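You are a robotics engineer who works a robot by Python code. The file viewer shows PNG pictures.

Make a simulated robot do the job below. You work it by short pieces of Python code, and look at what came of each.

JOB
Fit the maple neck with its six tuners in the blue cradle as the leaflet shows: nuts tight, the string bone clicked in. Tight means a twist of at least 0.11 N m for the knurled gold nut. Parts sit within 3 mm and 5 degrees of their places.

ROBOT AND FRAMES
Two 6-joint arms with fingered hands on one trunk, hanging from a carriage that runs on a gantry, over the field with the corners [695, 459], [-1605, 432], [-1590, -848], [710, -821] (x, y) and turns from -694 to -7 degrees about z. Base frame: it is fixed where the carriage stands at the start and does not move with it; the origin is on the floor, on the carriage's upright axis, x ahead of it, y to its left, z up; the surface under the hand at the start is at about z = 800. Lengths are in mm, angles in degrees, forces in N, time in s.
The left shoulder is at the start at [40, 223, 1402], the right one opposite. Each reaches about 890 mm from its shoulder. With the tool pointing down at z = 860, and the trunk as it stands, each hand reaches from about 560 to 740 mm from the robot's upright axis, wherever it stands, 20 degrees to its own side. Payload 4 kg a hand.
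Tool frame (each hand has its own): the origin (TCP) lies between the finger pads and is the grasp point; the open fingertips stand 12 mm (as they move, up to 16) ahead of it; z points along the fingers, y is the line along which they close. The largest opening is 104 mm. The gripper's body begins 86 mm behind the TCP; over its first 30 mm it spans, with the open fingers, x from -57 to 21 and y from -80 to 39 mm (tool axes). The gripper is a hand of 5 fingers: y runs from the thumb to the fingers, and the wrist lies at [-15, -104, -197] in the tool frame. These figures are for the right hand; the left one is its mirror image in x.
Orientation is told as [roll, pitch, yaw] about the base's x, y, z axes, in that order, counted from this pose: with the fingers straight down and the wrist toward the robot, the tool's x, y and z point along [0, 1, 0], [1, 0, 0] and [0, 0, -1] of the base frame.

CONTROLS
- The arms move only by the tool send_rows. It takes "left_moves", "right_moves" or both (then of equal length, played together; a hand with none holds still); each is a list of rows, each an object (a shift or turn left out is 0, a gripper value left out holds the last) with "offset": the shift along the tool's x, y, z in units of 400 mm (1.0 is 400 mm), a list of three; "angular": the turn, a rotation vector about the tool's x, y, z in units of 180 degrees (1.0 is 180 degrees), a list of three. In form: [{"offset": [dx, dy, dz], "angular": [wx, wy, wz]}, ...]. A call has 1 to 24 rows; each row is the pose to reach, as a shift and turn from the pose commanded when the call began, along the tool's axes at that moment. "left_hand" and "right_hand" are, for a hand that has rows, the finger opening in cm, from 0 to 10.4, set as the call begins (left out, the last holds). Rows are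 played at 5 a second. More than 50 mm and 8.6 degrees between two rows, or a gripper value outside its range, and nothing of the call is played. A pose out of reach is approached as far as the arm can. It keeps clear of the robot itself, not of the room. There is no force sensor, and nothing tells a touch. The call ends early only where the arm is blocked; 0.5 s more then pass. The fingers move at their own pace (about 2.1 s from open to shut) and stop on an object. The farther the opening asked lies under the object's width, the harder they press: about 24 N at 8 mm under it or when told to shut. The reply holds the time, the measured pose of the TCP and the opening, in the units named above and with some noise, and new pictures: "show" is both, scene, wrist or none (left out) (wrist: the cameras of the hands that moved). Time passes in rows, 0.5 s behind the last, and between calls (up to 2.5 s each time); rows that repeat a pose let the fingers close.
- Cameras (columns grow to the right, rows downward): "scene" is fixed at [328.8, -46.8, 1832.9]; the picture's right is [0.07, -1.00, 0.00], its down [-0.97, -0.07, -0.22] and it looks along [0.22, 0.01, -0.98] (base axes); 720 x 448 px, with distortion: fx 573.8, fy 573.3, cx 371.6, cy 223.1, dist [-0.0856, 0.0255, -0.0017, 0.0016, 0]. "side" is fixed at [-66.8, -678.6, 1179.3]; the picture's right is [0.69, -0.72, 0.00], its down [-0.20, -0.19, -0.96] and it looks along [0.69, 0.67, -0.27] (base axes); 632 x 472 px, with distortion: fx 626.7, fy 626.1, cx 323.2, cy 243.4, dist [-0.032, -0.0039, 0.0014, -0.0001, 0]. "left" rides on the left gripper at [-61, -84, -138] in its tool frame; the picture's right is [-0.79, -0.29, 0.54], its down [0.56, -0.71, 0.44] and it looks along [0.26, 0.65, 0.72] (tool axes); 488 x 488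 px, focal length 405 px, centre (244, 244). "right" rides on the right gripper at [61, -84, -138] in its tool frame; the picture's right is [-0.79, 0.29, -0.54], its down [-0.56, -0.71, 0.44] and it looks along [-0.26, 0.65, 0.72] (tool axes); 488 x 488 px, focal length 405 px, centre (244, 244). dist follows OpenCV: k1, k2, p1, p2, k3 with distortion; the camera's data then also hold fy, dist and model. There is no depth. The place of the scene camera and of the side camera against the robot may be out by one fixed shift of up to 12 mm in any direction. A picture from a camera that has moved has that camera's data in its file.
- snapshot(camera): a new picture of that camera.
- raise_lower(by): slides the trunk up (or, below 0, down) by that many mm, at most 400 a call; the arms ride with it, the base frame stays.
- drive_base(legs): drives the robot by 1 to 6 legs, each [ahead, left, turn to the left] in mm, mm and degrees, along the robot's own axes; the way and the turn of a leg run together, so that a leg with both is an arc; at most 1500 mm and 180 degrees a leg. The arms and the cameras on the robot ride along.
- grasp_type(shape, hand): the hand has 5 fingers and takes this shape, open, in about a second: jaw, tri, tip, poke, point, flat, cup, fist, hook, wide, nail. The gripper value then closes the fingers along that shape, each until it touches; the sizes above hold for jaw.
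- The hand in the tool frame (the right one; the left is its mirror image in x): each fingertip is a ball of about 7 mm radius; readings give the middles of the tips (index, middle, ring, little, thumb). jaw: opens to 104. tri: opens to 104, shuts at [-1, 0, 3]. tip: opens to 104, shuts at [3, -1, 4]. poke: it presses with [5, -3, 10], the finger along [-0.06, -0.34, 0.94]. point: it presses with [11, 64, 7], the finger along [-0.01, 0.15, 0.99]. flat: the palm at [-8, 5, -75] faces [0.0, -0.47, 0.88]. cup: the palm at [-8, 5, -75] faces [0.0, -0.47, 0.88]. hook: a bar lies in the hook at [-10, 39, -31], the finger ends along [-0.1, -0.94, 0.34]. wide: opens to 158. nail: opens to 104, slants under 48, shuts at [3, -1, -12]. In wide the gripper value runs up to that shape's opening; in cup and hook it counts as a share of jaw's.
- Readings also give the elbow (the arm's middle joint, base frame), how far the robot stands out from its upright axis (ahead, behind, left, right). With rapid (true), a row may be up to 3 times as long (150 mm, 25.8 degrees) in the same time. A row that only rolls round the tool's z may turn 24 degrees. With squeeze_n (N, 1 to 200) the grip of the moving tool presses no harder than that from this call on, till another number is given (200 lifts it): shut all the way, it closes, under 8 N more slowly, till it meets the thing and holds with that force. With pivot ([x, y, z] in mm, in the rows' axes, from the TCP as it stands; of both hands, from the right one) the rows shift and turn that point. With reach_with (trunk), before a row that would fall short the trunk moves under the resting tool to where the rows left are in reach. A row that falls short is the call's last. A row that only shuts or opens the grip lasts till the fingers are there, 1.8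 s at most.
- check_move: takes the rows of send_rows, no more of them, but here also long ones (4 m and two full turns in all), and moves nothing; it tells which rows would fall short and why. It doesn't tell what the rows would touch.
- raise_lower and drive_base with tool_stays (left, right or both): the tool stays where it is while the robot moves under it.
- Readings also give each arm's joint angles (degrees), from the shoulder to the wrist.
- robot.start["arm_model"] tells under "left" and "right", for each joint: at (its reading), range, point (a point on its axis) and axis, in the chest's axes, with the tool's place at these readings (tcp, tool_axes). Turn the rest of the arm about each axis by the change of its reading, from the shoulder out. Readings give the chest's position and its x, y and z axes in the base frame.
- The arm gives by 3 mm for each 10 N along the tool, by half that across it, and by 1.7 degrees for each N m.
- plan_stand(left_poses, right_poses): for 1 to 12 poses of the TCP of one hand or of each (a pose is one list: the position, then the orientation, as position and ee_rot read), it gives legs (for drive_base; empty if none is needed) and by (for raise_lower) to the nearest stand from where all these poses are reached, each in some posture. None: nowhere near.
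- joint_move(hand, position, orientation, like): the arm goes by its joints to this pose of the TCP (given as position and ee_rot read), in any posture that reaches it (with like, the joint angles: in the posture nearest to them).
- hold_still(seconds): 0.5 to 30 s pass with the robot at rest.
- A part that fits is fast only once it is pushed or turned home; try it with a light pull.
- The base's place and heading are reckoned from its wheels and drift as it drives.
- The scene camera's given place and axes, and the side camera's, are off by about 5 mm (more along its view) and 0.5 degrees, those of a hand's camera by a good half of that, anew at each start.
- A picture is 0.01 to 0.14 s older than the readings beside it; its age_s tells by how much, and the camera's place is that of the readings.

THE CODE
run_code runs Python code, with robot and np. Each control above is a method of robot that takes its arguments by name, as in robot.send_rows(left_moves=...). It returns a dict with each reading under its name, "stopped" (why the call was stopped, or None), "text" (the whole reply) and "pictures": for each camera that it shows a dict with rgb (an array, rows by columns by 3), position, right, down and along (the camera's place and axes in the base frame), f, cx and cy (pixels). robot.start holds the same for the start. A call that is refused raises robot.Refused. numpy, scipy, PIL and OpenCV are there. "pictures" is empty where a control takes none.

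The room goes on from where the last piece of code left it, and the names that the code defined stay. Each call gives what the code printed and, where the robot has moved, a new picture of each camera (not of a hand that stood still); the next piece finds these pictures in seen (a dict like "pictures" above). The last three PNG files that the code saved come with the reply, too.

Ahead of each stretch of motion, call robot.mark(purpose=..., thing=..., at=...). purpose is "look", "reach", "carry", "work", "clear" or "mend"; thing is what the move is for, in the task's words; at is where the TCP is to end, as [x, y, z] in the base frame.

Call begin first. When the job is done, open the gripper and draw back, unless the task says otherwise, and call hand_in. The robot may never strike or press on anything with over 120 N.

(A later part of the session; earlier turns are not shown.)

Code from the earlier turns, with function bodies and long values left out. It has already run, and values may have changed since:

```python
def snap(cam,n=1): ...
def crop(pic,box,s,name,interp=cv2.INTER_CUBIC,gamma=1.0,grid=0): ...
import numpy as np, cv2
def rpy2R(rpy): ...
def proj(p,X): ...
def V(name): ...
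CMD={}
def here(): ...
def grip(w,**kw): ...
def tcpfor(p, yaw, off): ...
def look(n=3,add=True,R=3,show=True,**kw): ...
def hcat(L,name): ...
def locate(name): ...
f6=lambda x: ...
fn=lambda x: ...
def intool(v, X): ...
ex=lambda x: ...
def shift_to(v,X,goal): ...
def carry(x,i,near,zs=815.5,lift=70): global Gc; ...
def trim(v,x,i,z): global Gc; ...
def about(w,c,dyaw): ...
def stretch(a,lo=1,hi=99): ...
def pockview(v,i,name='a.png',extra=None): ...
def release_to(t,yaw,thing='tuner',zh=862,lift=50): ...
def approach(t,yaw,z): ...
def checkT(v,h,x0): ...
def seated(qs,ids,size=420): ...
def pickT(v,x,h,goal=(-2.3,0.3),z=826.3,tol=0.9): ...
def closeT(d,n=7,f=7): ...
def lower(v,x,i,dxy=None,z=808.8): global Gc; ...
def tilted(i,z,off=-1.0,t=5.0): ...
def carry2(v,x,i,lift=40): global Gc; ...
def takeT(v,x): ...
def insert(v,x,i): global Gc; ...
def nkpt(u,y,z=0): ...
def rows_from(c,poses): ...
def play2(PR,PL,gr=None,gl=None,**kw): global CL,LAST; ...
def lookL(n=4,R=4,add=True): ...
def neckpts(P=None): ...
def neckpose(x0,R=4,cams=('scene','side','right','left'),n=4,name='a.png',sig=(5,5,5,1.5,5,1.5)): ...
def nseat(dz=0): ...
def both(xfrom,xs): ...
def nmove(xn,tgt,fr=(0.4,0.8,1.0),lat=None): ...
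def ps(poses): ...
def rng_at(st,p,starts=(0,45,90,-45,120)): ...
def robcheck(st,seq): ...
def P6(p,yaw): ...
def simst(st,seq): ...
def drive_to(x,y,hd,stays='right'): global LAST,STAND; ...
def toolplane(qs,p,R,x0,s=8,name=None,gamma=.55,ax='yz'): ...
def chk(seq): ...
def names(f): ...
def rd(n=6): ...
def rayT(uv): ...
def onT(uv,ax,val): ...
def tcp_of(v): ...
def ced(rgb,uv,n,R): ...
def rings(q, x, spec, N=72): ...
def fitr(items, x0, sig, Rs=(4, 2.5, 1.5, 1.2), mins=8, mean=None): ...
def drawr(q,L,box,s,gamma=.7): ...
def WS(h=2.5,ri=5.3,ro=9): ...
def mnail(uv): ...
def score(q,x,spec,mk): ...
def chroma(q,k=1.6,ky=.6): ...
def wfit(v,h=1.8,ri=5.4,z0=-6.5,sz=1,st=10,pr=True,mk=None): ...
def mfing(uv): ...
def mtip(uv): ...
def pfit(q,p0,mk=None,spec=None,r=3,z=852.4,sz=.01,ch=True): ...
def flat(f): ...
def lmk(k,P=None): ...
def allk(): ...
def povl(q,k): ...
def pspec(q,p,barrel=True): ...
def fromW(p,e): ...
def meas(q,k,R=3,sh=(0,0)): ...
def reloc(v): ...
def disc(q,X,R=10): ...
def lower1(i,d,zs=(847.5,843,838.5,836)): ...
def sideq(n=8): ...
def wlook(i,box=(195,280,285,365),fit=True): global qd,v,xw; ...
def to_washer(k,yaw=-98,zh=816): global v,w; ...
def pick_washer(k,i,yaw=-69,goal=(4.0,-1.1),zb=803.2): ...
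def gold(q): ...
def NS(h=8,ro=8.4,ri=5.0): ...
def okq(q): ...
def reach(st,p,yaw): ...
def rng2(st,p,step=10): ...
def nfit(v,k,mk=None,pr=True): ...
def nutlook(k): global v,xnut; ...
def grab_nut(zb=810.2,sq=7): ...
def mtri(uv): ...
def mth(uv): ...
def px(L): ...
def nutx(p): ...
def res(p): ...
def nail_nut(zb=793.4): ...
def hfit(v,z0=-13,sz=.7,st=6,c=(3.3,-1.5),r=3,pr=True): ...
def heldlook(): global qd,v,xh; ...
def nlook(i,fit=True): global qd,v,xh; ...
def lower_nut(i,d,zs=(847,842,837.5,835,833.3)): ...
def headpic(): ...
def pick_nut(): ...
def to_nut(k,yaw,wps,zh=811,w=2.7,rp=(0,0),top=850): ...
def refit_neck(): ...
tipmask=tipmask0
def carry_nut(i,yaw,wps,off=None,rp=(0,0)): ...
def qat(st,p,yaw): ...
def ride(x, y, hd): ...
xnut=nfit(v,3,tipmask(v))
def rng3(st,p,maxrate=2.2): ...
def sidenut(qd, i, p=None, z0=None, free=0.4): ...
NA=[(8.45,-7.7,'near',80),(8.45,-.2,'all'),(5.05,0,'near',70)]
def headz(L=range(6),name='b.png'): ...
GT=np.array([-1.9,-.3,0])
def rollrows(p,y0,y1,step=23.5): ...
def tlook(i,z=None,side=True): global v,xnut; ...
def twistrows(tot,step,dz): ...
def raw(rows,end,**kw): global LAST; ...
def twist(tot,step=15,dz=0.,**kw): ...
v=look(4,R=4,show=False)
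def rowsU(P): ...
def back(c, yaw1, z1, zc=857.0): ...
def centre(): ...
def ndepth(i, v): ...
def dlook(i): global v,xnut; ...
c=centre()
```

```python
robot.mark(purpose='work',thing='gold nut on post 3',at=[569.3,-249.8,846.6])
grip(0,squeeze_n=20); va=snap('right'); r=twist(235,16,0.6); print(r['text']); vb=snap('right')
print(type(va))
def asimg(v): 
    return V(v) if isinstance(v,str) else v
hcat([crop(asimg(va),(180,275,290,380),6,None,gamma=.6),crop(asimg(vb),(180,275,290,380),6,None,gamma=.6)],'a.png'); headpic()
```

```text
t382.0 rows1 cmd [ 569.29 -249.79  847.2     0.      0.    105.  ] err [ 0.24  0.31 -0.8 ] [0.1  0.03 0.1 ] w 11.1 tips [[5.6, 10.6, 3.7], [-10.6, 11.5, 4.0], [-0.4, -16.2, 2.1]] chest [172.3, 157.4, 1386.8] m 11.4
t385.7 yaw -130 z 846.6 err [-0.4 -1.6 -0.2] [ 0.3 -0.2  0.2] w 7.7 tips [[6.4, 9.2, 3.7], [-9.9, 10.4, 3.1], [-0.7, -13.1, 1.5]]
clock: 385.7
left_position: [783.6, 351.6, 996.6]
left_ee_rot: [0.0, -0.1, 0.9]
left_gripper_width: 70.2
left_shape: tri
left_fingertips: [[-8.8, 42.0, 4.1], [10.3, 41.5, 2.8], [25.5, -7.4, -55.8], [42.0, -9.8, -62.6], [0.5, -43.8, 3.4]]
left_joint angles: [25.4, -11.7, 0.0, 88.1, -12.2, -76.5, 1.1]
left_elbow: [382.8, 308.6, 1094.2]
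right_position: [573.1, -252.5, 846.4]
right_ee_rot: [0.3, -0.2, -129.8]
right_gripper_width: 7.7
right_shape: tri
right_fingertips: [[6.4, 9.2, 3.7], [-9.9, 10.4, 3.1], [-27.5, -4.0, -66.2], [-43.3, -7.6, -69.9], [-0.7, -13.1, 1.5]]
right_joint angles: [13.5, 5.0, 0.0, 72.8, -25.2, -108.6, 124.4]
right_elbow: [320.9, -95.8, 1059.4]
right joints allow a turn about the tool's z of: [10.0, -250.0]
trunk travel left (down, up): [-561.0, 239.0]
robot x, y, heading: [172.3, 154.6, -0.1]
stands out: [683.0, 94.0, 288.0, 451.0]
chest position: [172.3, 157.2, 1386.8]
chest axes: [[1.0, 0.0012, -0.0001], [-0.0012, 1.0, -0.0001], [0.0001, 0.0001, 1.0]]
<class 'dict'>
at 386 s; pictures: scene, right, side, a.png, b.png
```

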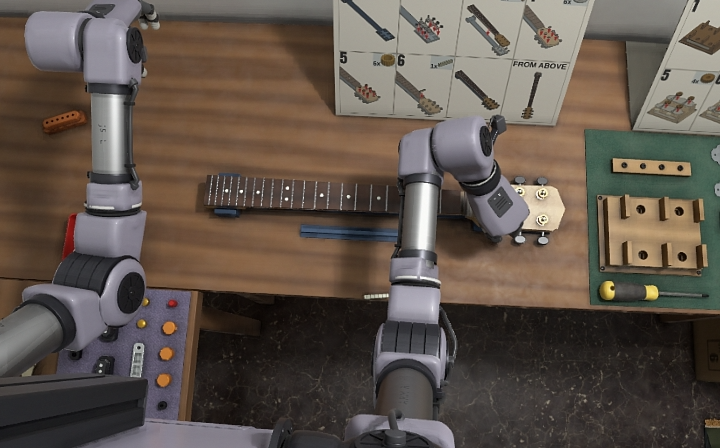

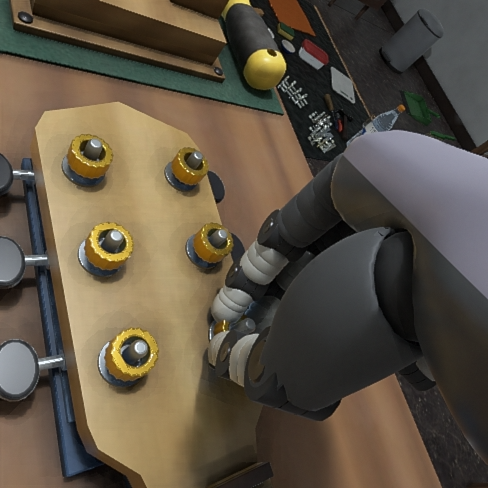

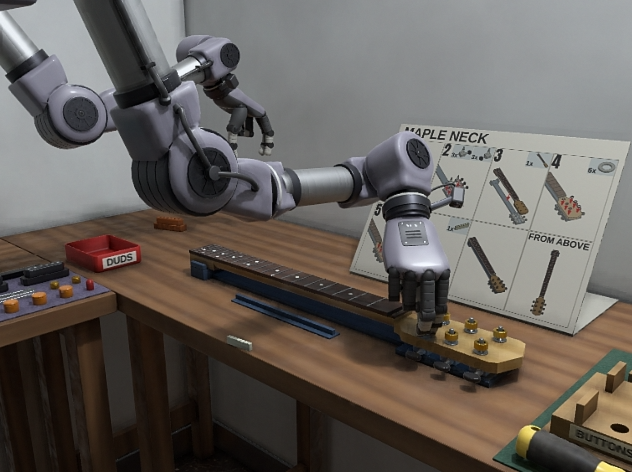

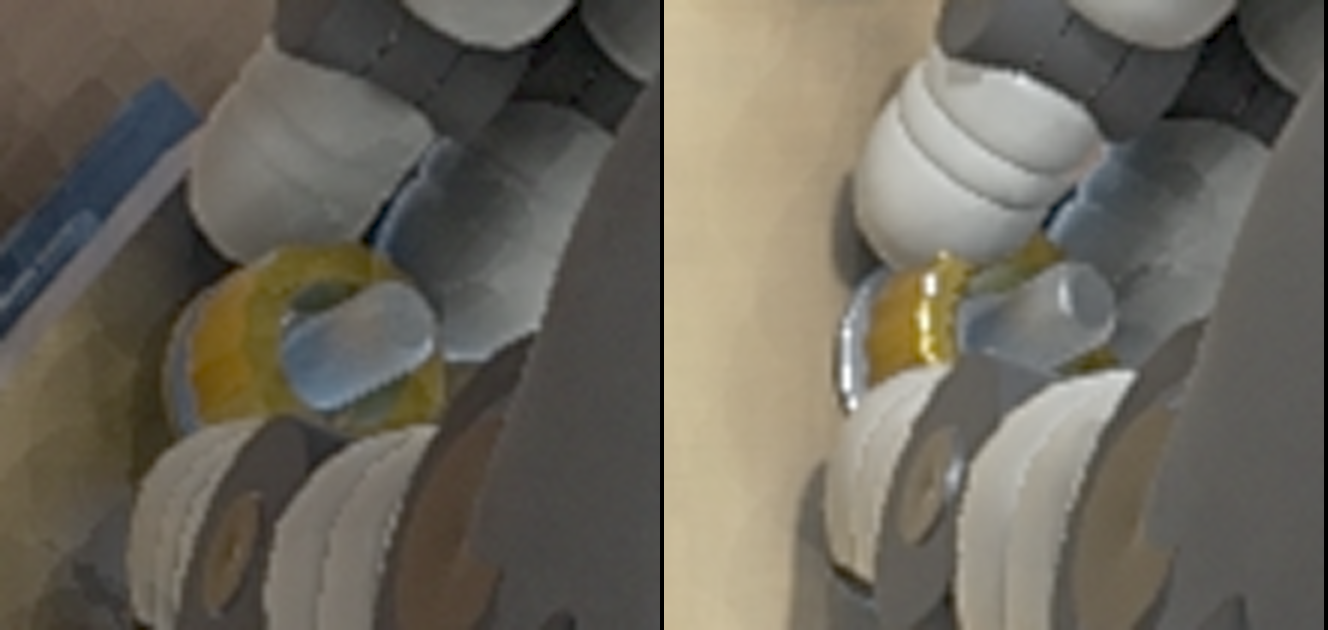

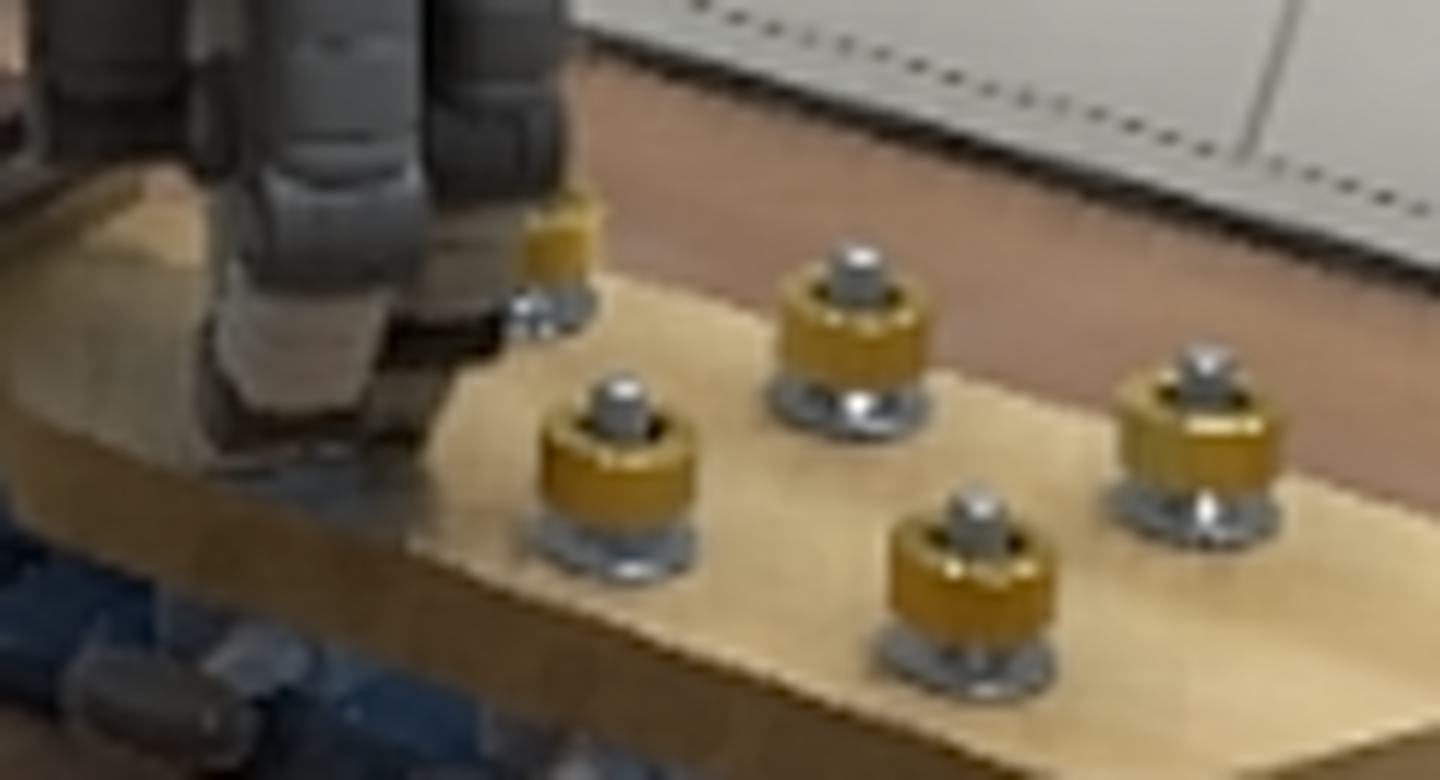

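```python
robot.mark(purpose='work',thing='gold nut on post 3',at=[569.3,-249.8,846.0])
c=centre(); grip(2.2); back(c,105,846.2); dlook(3); v3a=v
```

```text
t387.6 rows1 cmd [ 572.46 -251.03  846.6     0.      0.   -130.  ] err [0.66 0.05 0.  ] [0.13 0.15 0.3 ] w 22.0 tips [[7.0, 19.2, 4.1], [-10.0, 18.6, 3.8], [-0.5, -18.9, 3.6]] chest [172.3, 157.3, 1386.8] m 5.8
t391.3 yaw 105 z 846.2 err [ 0.6 -1.  -0.1] [0.2 0.  0.1] w 22.9 tips [[7.0, 19.2, 4.1], [-10.0, 18.6, 3.8], [-0.5, -18.9, 3.6]]
post [ 0.2  -0.29] (24, 0.14) nut top 844.1
in tool [-1.84 -0.71  1.45] tcp-cmd [ 0.06 -0.09 -0.64]
at 391 s; pictures: scene, right, side, a.png
```

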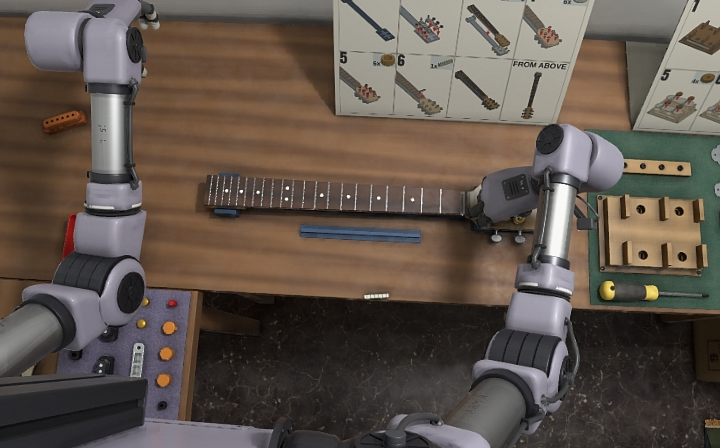

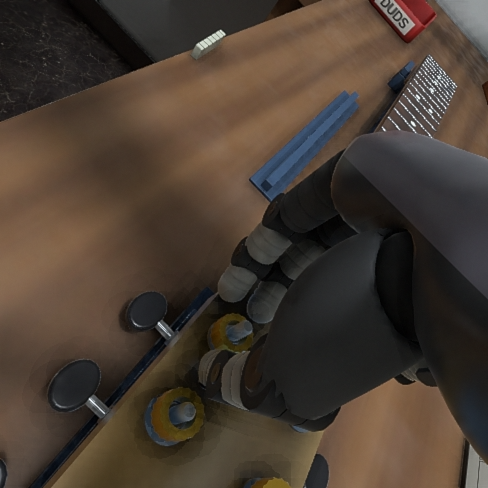

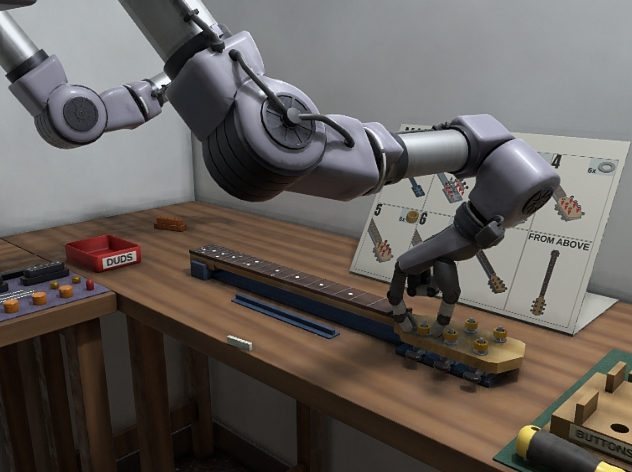

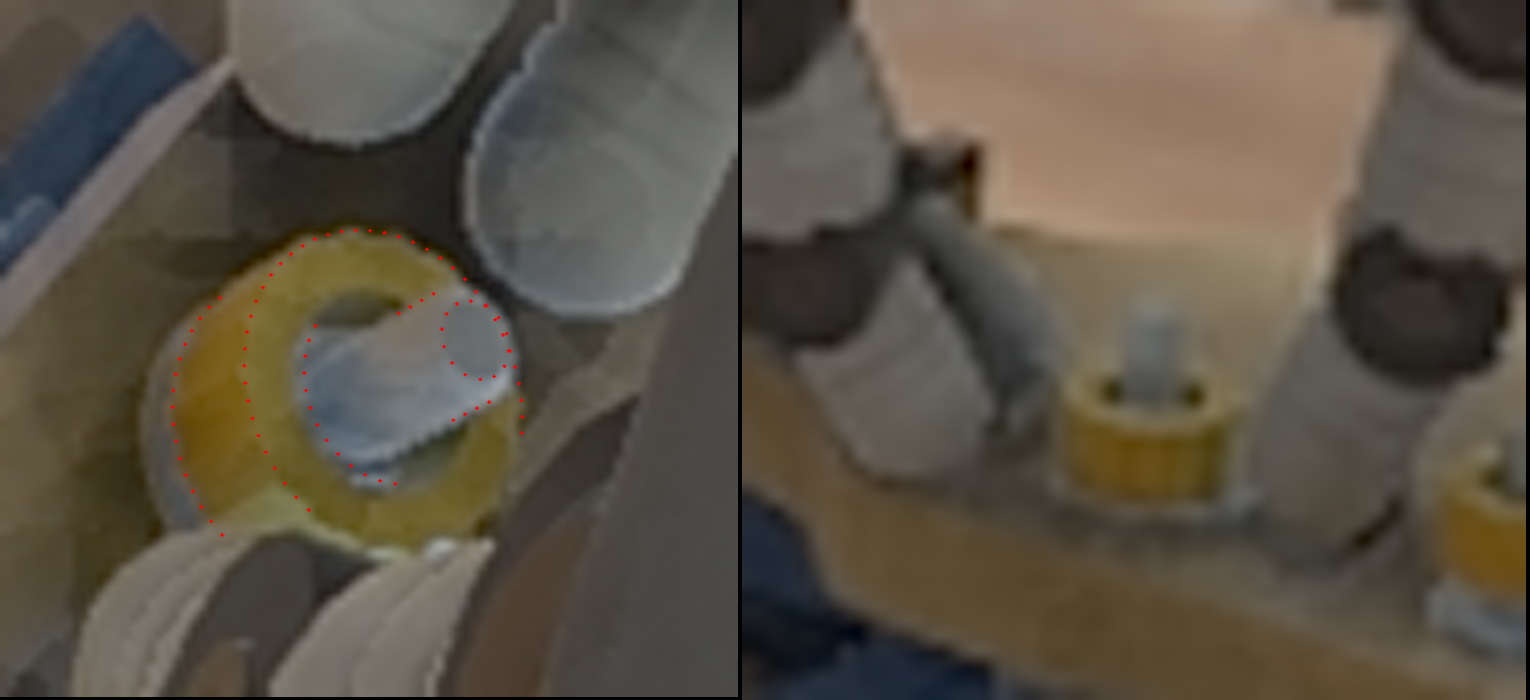

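```python
import cv2
from PIL import Image
def unwrap(q,c,ztop,R=8.4,n=720):
    th=np.radians(np.arange(n)*360/n); rows=[]
    prof=[(r,ztop) for r in np.arange(4,R,.125)]+[(R,ztop-d) for d in np.arange(0,10,.125)]
    im=np.asarray(q['rgb']).astype(np.float32)
    for r,z in prof:
        P=np.c_[c[0]+r*np.cos(th),c[1]+r*np.sin(th),np.full(n,z)]; u=proj(q,P).astype(np.float32)
        rows.append(cv2.remap(im,u[None,:,0],u[None,:,1],cv2.INTER_CUBIC)[0])
    return np.array(rows)
def toimg(A,g=.6):
    A=np.clip(A,0,None); A=A/np.percentile(A,99.5); return Image.fromarray((np.clip(A,0,1)**g*255).astype(np.uint8))
v3b=look(16,R=4,show=False,sig=(.6,.1)); locate(v3b); q=V(v3b); x3,_,_=ndepth(3,v3b)
A=unwrap(q,x3[:2],x3[2]); B=unwrap(q,lmk('q4')[:2],847.6)
toimg(np.vstack([A,B])).resize((1440,460)).save('a.png')
crop(q,(135,295,275,455),7,'b.png',gamma=.6)
```

```text
post [ 0.22 -0.28] (24, 0.14) nut top 844.0
at 391 s; pictures: a.png, b.png
```

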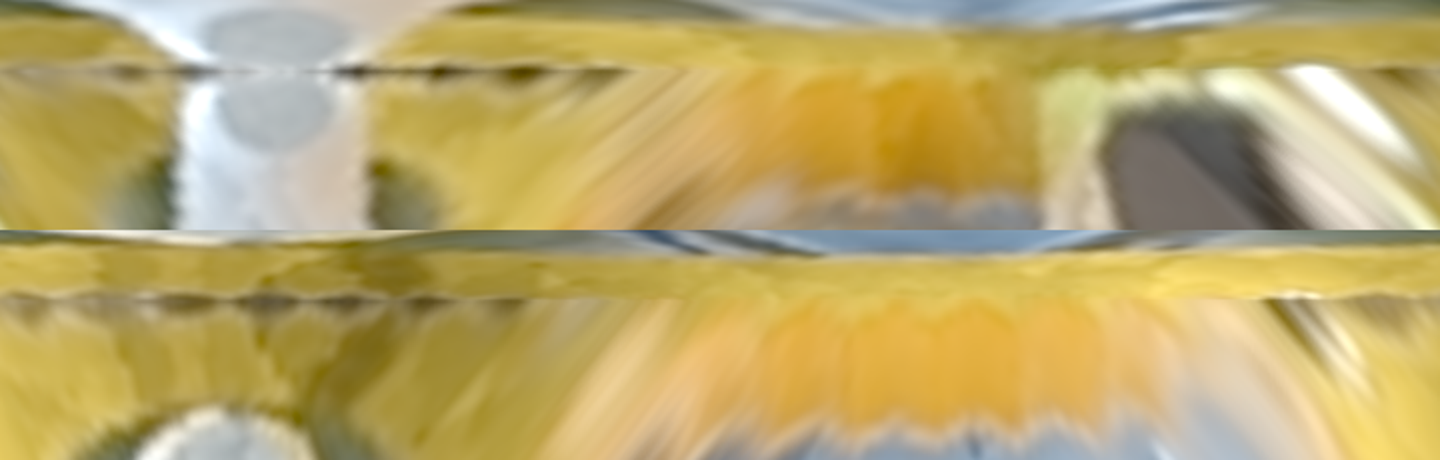

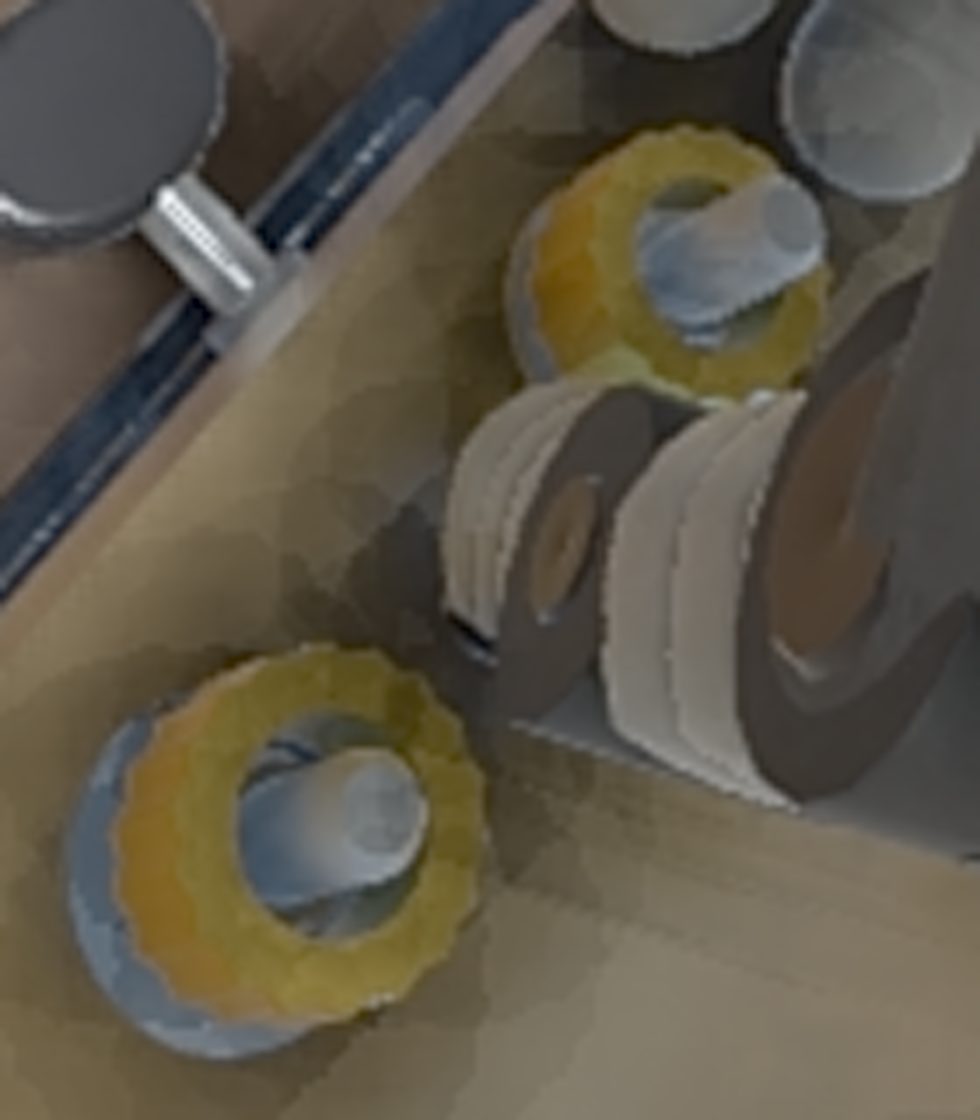

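```python
def hold(n=2,**kw): 
    g=here(); return raw([{'offset':[0,0,0]}]*n,g,**kw)
def ribview(i,ztop=844.0,n=10):
    v=look(n,R=4,show=False,sig=(.6,.1)); locate(v); q=V(v); X=lmk('q%d'%i)
    xp,sd,e1=pfit(q,X,None,[('side',3,-1.2,-4.5),(2.0,0,'all'),(3,-.8,'far',70)],r=2,z=X[2]); print(v,'post',np.round(xp[:2]-X[:2],2),e1,'in tool',intool(v,np.r_[xp[:2],ztop]))
    return v,xp,unwrap(q,xp[:2],ztop)
robot.mark(purpose='work',thing='gold nut on post 3',at=[569.3,-249.8,845.4])
g=here(); e=g.copy(); e[2]-=.8; raw(rowsU([e]),e,right_hand=0,squeeze_n=24)
ra=ribview(3); twist(30,11,0.); rb=ribview(3)
toimg(np.vstack([A,ra[2],rb[2]])).resize((1440,690)).save('a.png')
hcat([crop(V(r_[0]),(180,285,280,380),7,None,gamma=.6) for r_ in (ra,rb)],'b.png')
```

```text
t392.8 yaw 105 z 845.4 err [ 1.2 -3.2  1. ] [0.2 0.1 0. ] w 4.8 tips [[6.5, 9.7, 4.9], [-10.2, 9.6, 4.5], [0.5, -11.9, 3.3]]
v115 post [0.52 0.52] (21, 0.2) in tool [-1.68  0.98  1.09]
t394.2 yaw 75 z 845.4 err [-0.  -1.1  0.3] [0.5 0.1 0. ] w 4.2 tips [[5.6, 9.2, 4.0], [-10.2, 9.6, 4.5], [-2.3, -12.4, 2.6]]
v116 post [ 0.98 -0.28] (17, 0.25) in tool [-2.95  1.87  2.62]
at 394 s; pictures: scene, right, side, a.png, b.png
```

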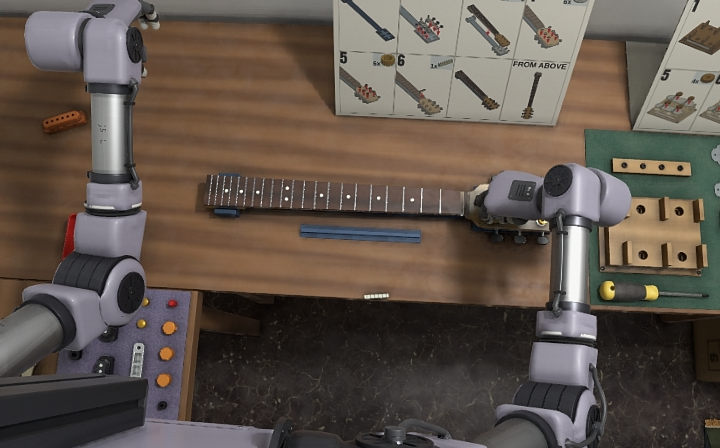

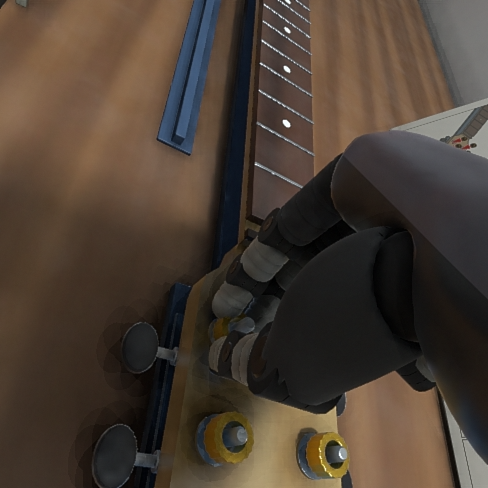

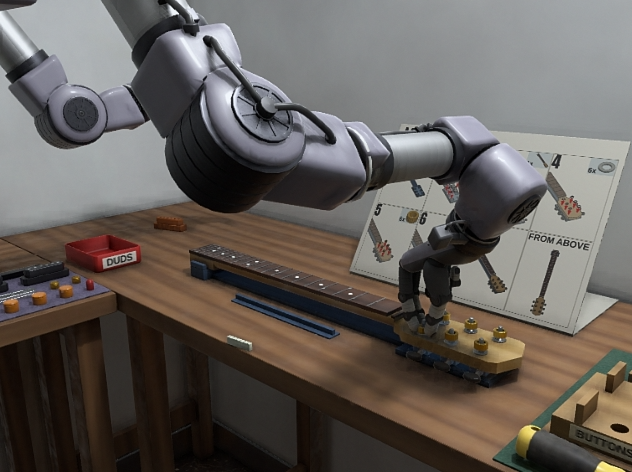

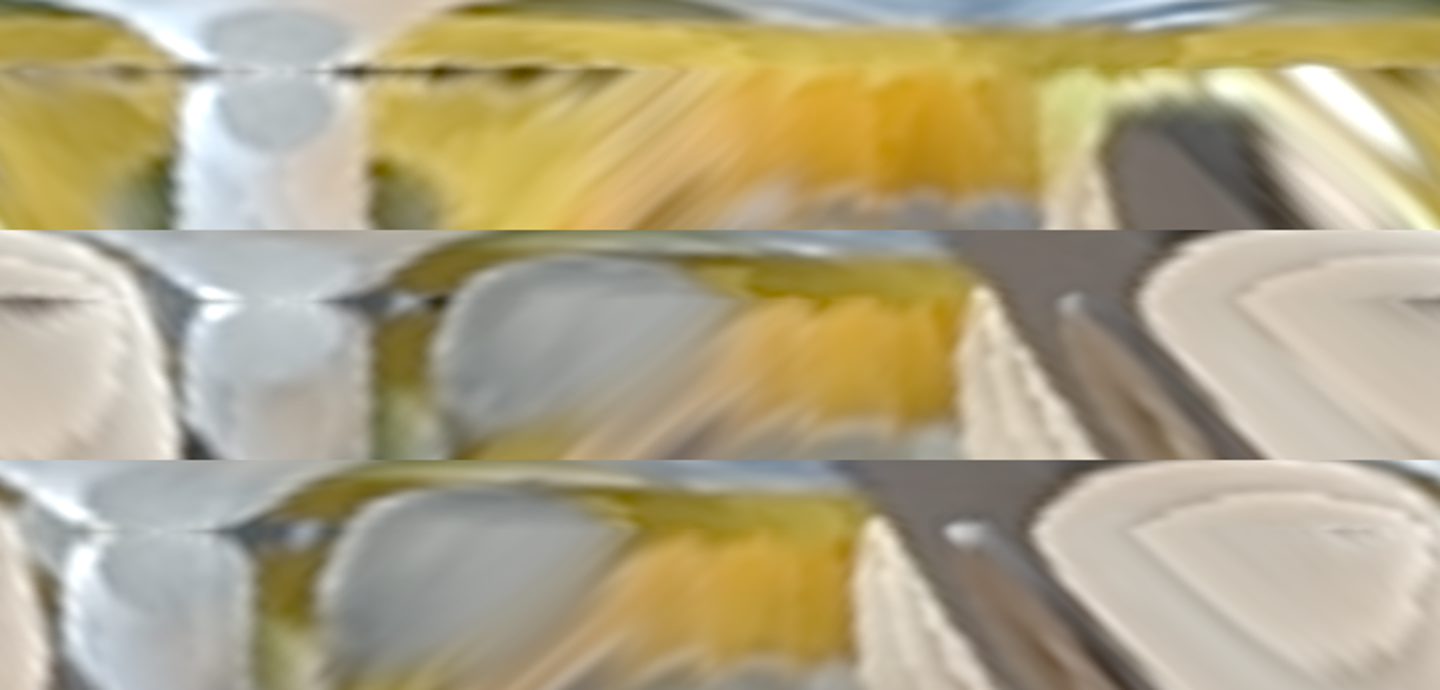

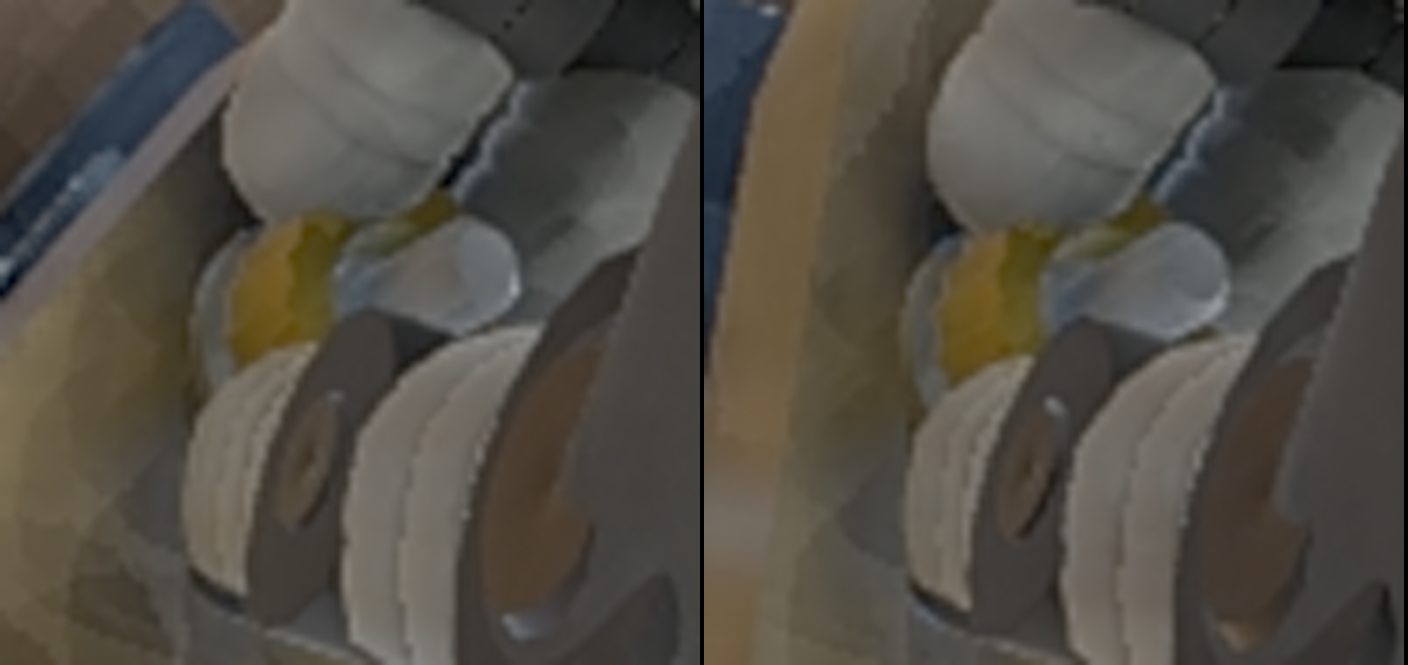

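```python
def twist1(a,dz=0):
    g=here(); c=g[:3]+rpy2R(g[3:])@GT; end=np.r_[tcpfor(c,g[5]-a,GT)-[0,0,dz],g[3:5],g[5]-a]
    n=int(np.ceil(a/8)); return raw([{'offset':[0,0,dz/400],'angular':[0,0,float(a*(k+1)/n/180)]} for k in range(n)],end,pivot=[float(GT[0]),float(GT[1]),0])
twist1(12); rc=ribview(3)
im=toimg(np.vstack([A,ra[2],rb[2],rc[2]])[:,240:560]).resize((1280,1100),Image.BICUBIC); im.save('a.png')
hcat([crop(V(r_[0]),(180,285,280,380),7,None,gamma=.6) for r_ in (rb,rc)],'b.png')
```

```text
t395.1 yaw 63 z 845.4 err [ 0.3 -0.9  0.4] [0.3 0.2 0.1] w 4.2 tips [[6.6, 10.3, 4.2], [-9.6, 8.6, 3.5], [0.6, -11.7, 3.1]]
v117 post [0.98 0.78] (23, 0.2) in tool [-1.65  0.82  1.32]
at 395 s; pictures: scene, right, side, a.png, b.png
```

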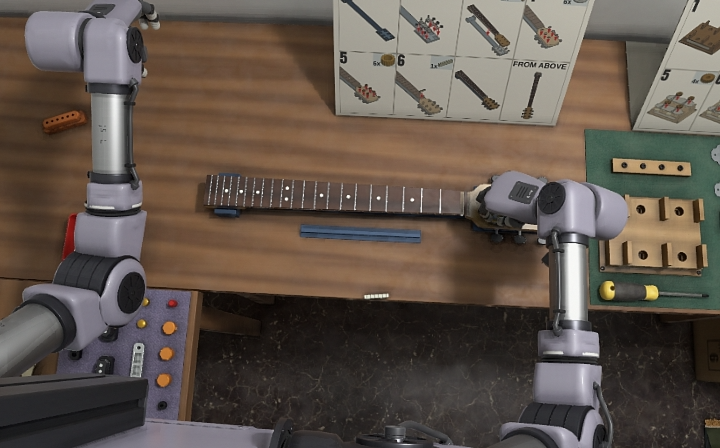

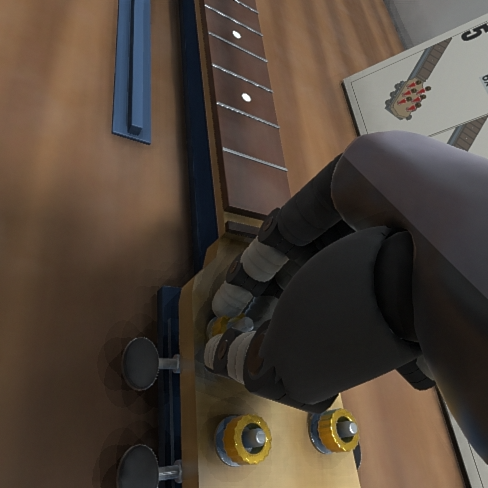

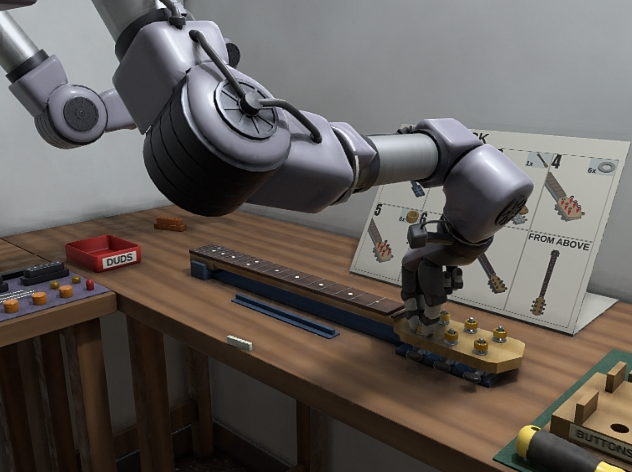

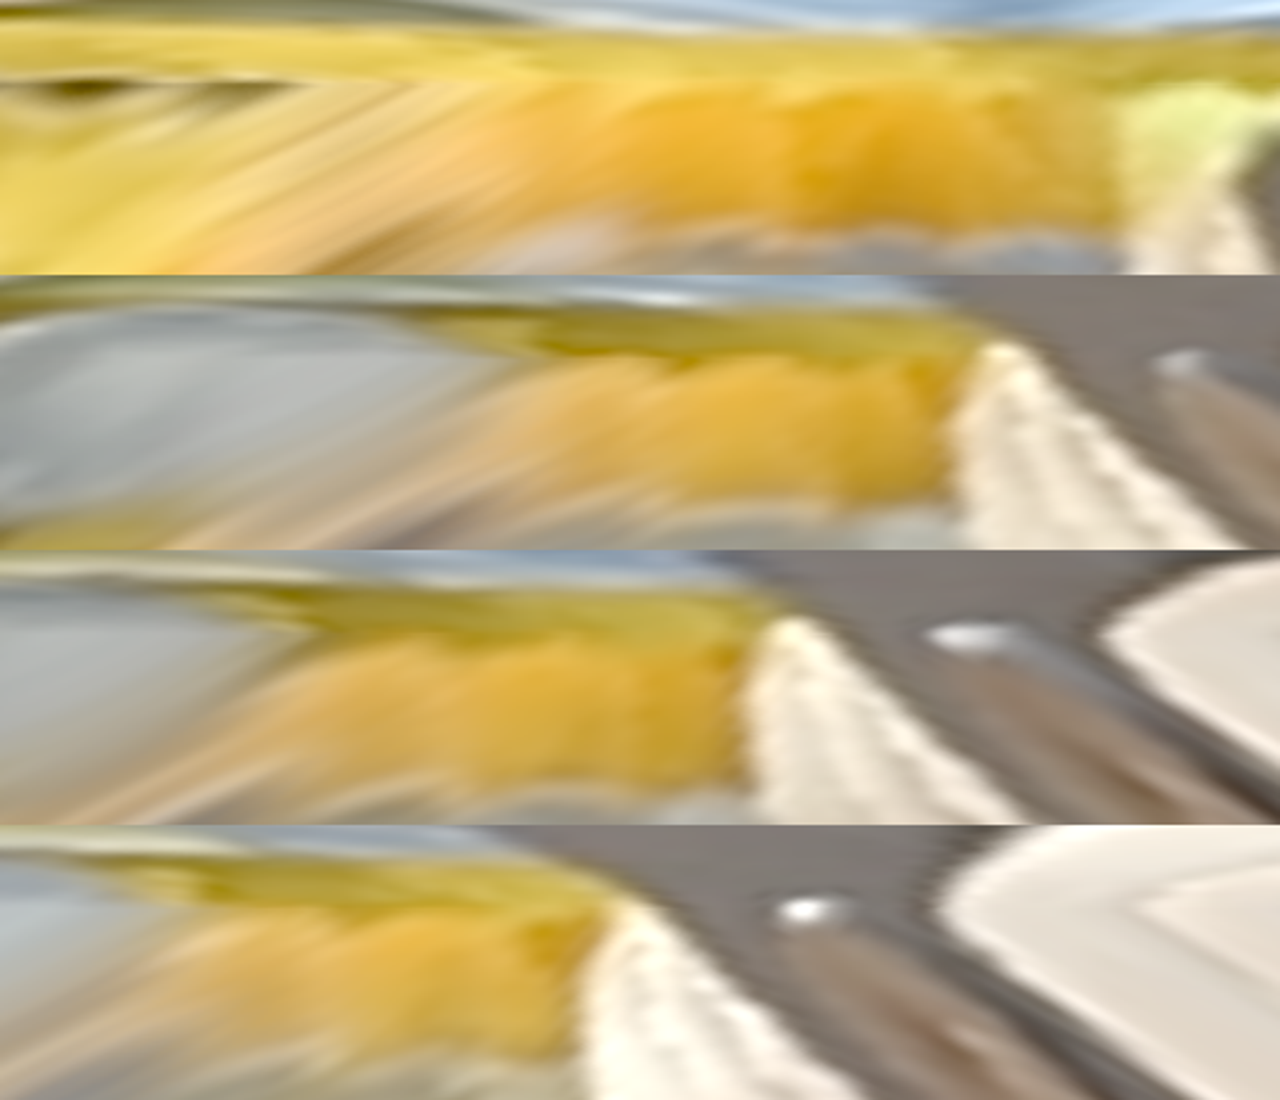

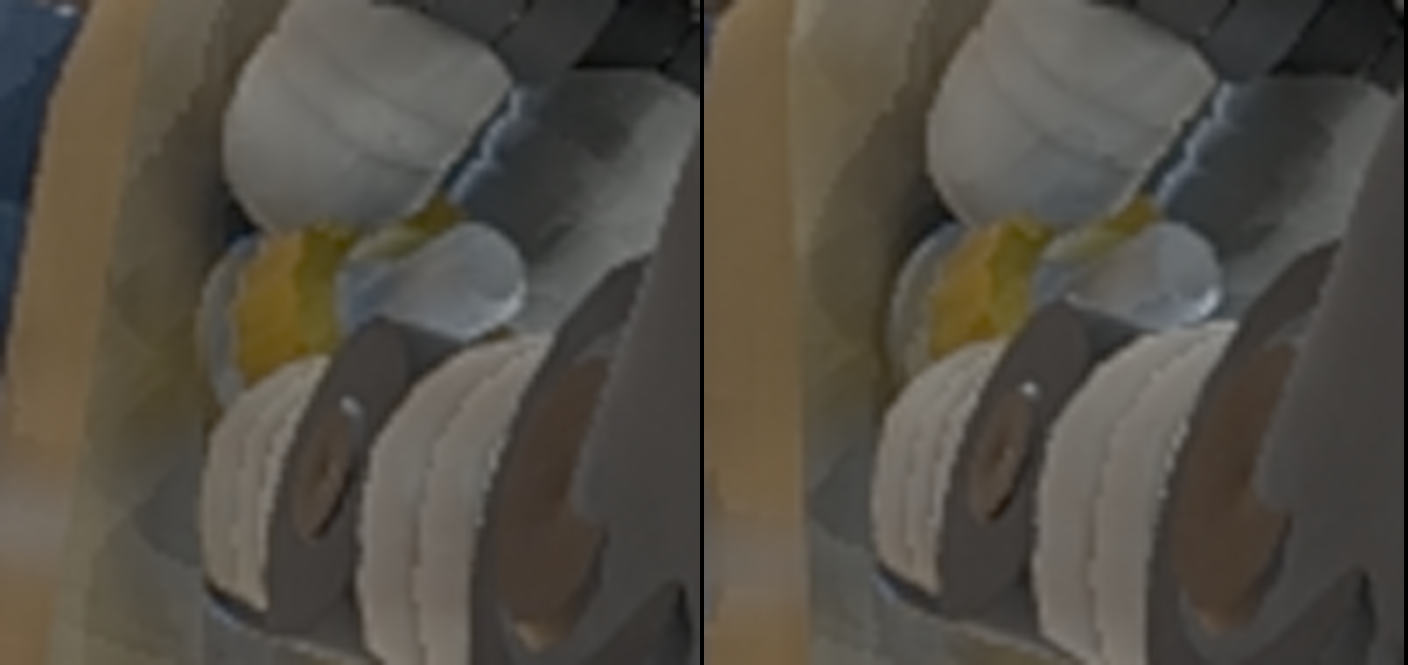

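```python
def handwin(r_,w=110):
    # the unwrapped wall in a window that rides with the hand
    y=tcp_of(r_[0])[1] ; return r_[2]
RR=[(ra,105),(rb,75),(rc,63)]
def ribshow(RR):
    L=[np.roll(r_[2],int(round(-2*(y-105))),axis=1)[15:,330:520] for r_,y in RR]
    im=toimg(np.vstack(L)).resize((190*6,200*len(L)),Image.BICUBIC); im.save('a.png')
twist(70,15,0.); rd=ribview(3); RR.append((rd,here()[5])); ribshow(RR)
hcat([crop(V(r_[0]),(180,285,280,380),7,None,gamma=.6) for r_ in (rc,rd)],'b.png')
```

```text
t396.7 yaw -7 z 845.4 err [-0.2  1.7  0.1] [ 0.2 -0.4  0. ] w 4.0 tips [[6.0, 5.9, 4.0], [-9.9, 10.6, 3.6], [-3.0, -9.2, 1.7]]
v118 post [ 2.1  -1.31] (24, 0.23) in tool [-4.2   2.32  1.62]
at 397 s; pictures: scene, right, side, a.png, b.png
```

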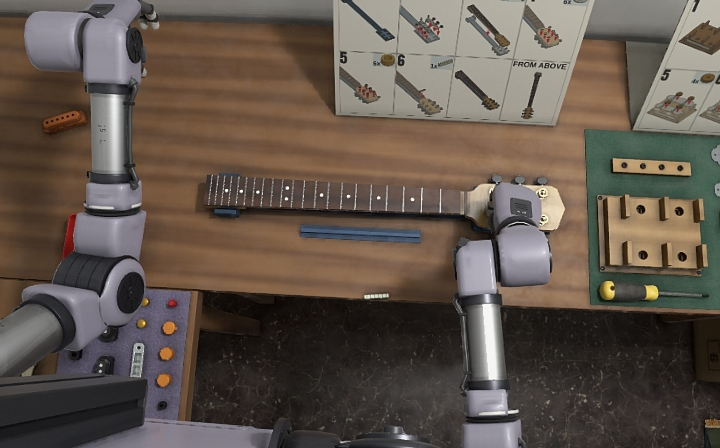

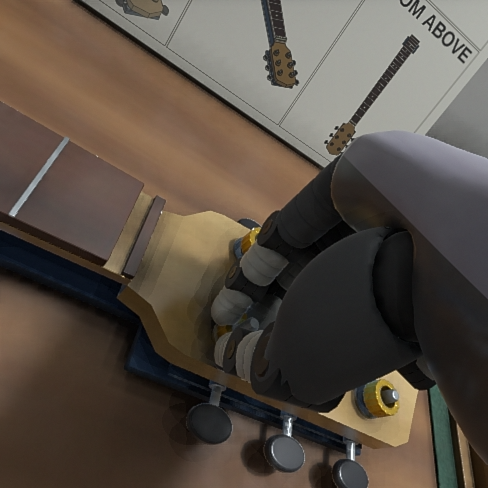

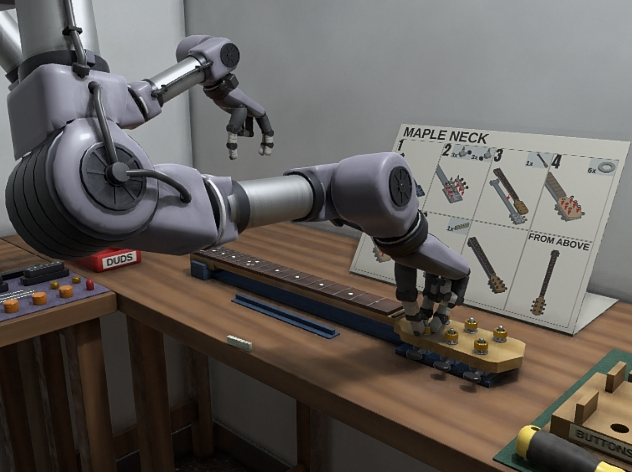

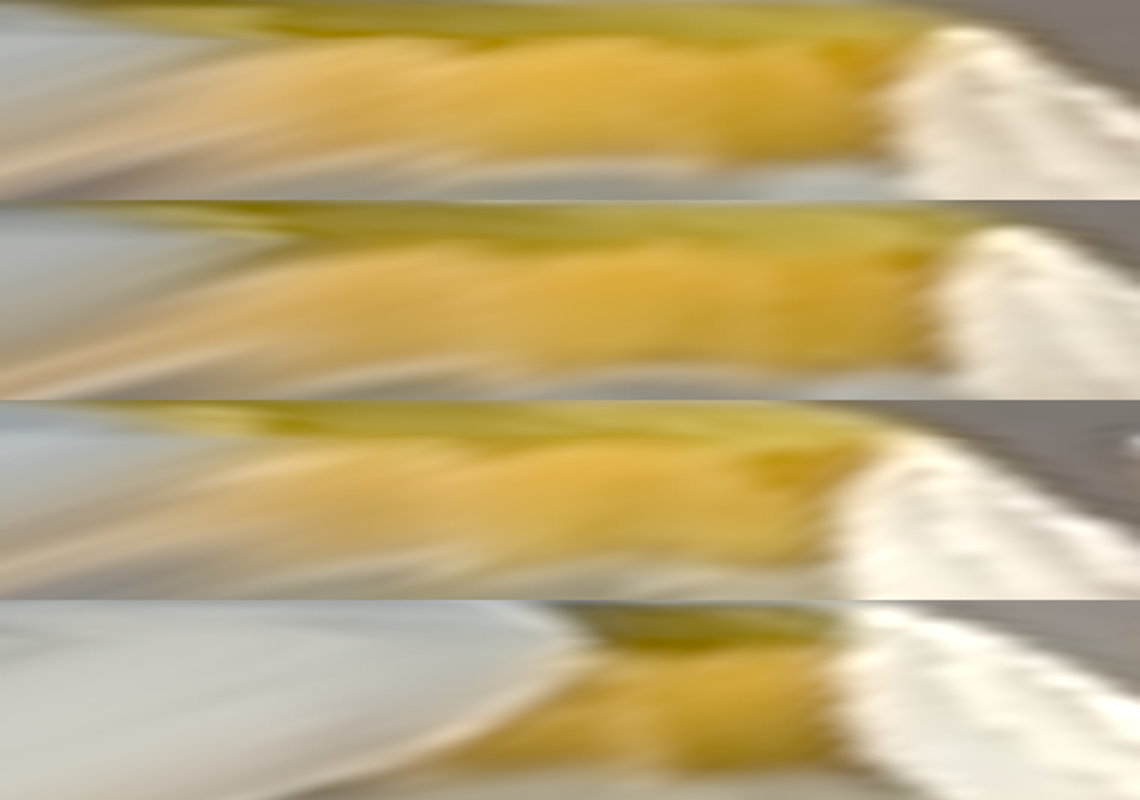

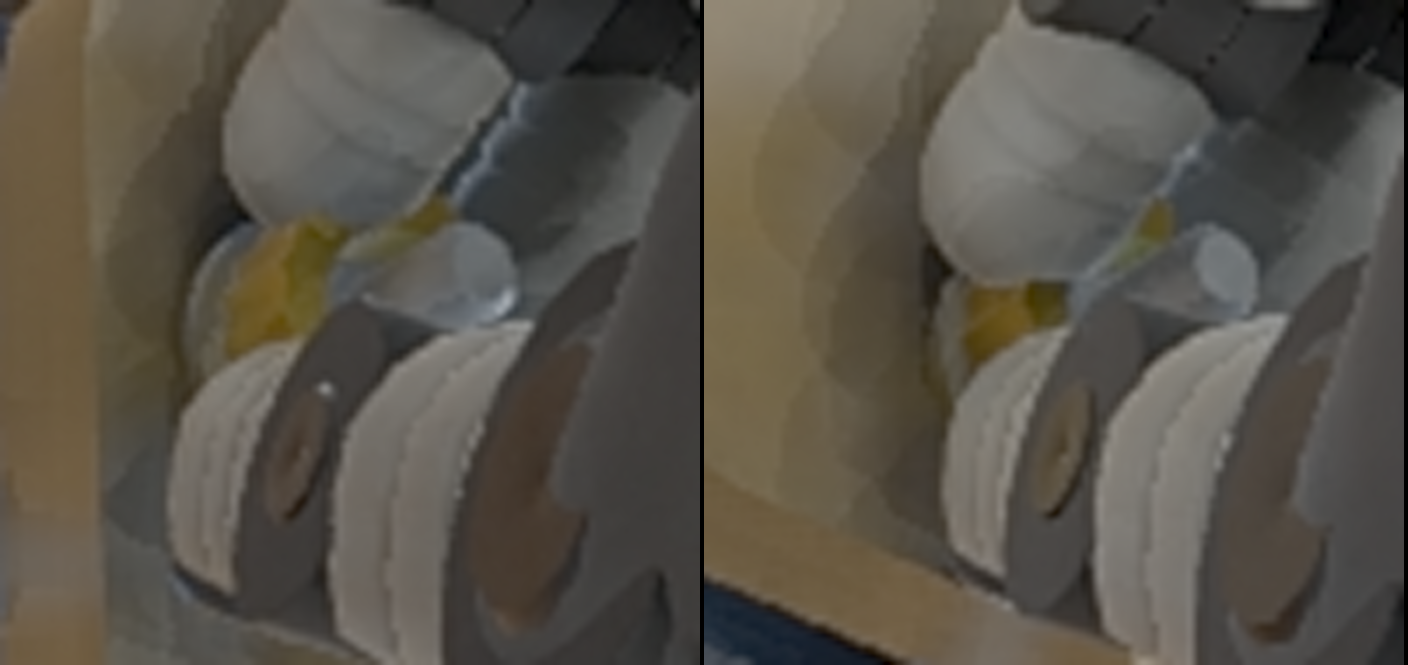

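```python
refit_neck()
robot.mark(purpose='work',thing='gold nut on post 3',at=[float(a) for a in here()[:3]])
grip(2.2); re_=ribview(3); dlook(3); RR.append((re_,here()[5])); 
toimg(np.vstack([rd[2],re_[2]])).resize((1440,460)).save('b.png')
```

```text
e0 [0.3 0.1] e1 [0.1 0.1] e2 [0.1 0.5] e3 [0.3 0.2] e4 [0.4 0.2] e5 [0.3 0.3] e6 [0.5 0.1] e7 [0.7 0.1] e8 [0.6 0.2] 
t398.2 rows1 cmd [ 571.73 -247.73  845.4     0.      0.     -7.  ] err [ 0.1  -0.05  1.  ] [-0.12 -0.19 -0.  ] w 22.4 tips [[7.2, 17.3, 4.2], [-9.8, 21.1, 4.5], [-0.1, -18.8, 2.4]] chest [172.5, 157.0, 1387.3] m 39.8
v119 post [ 0.59 -0.26] (22, 0.26) in tool [-3.17 -0.19  1.17]
post [ 0.57 -0.24] (21, 0.2) nut top 843.8
in tool [-3.16 -0.22  1.37] tcp-cmd [ 0.54  0.8  -0.22]
at 398 s; pictures: scene, right, side, a.png, b.png
```

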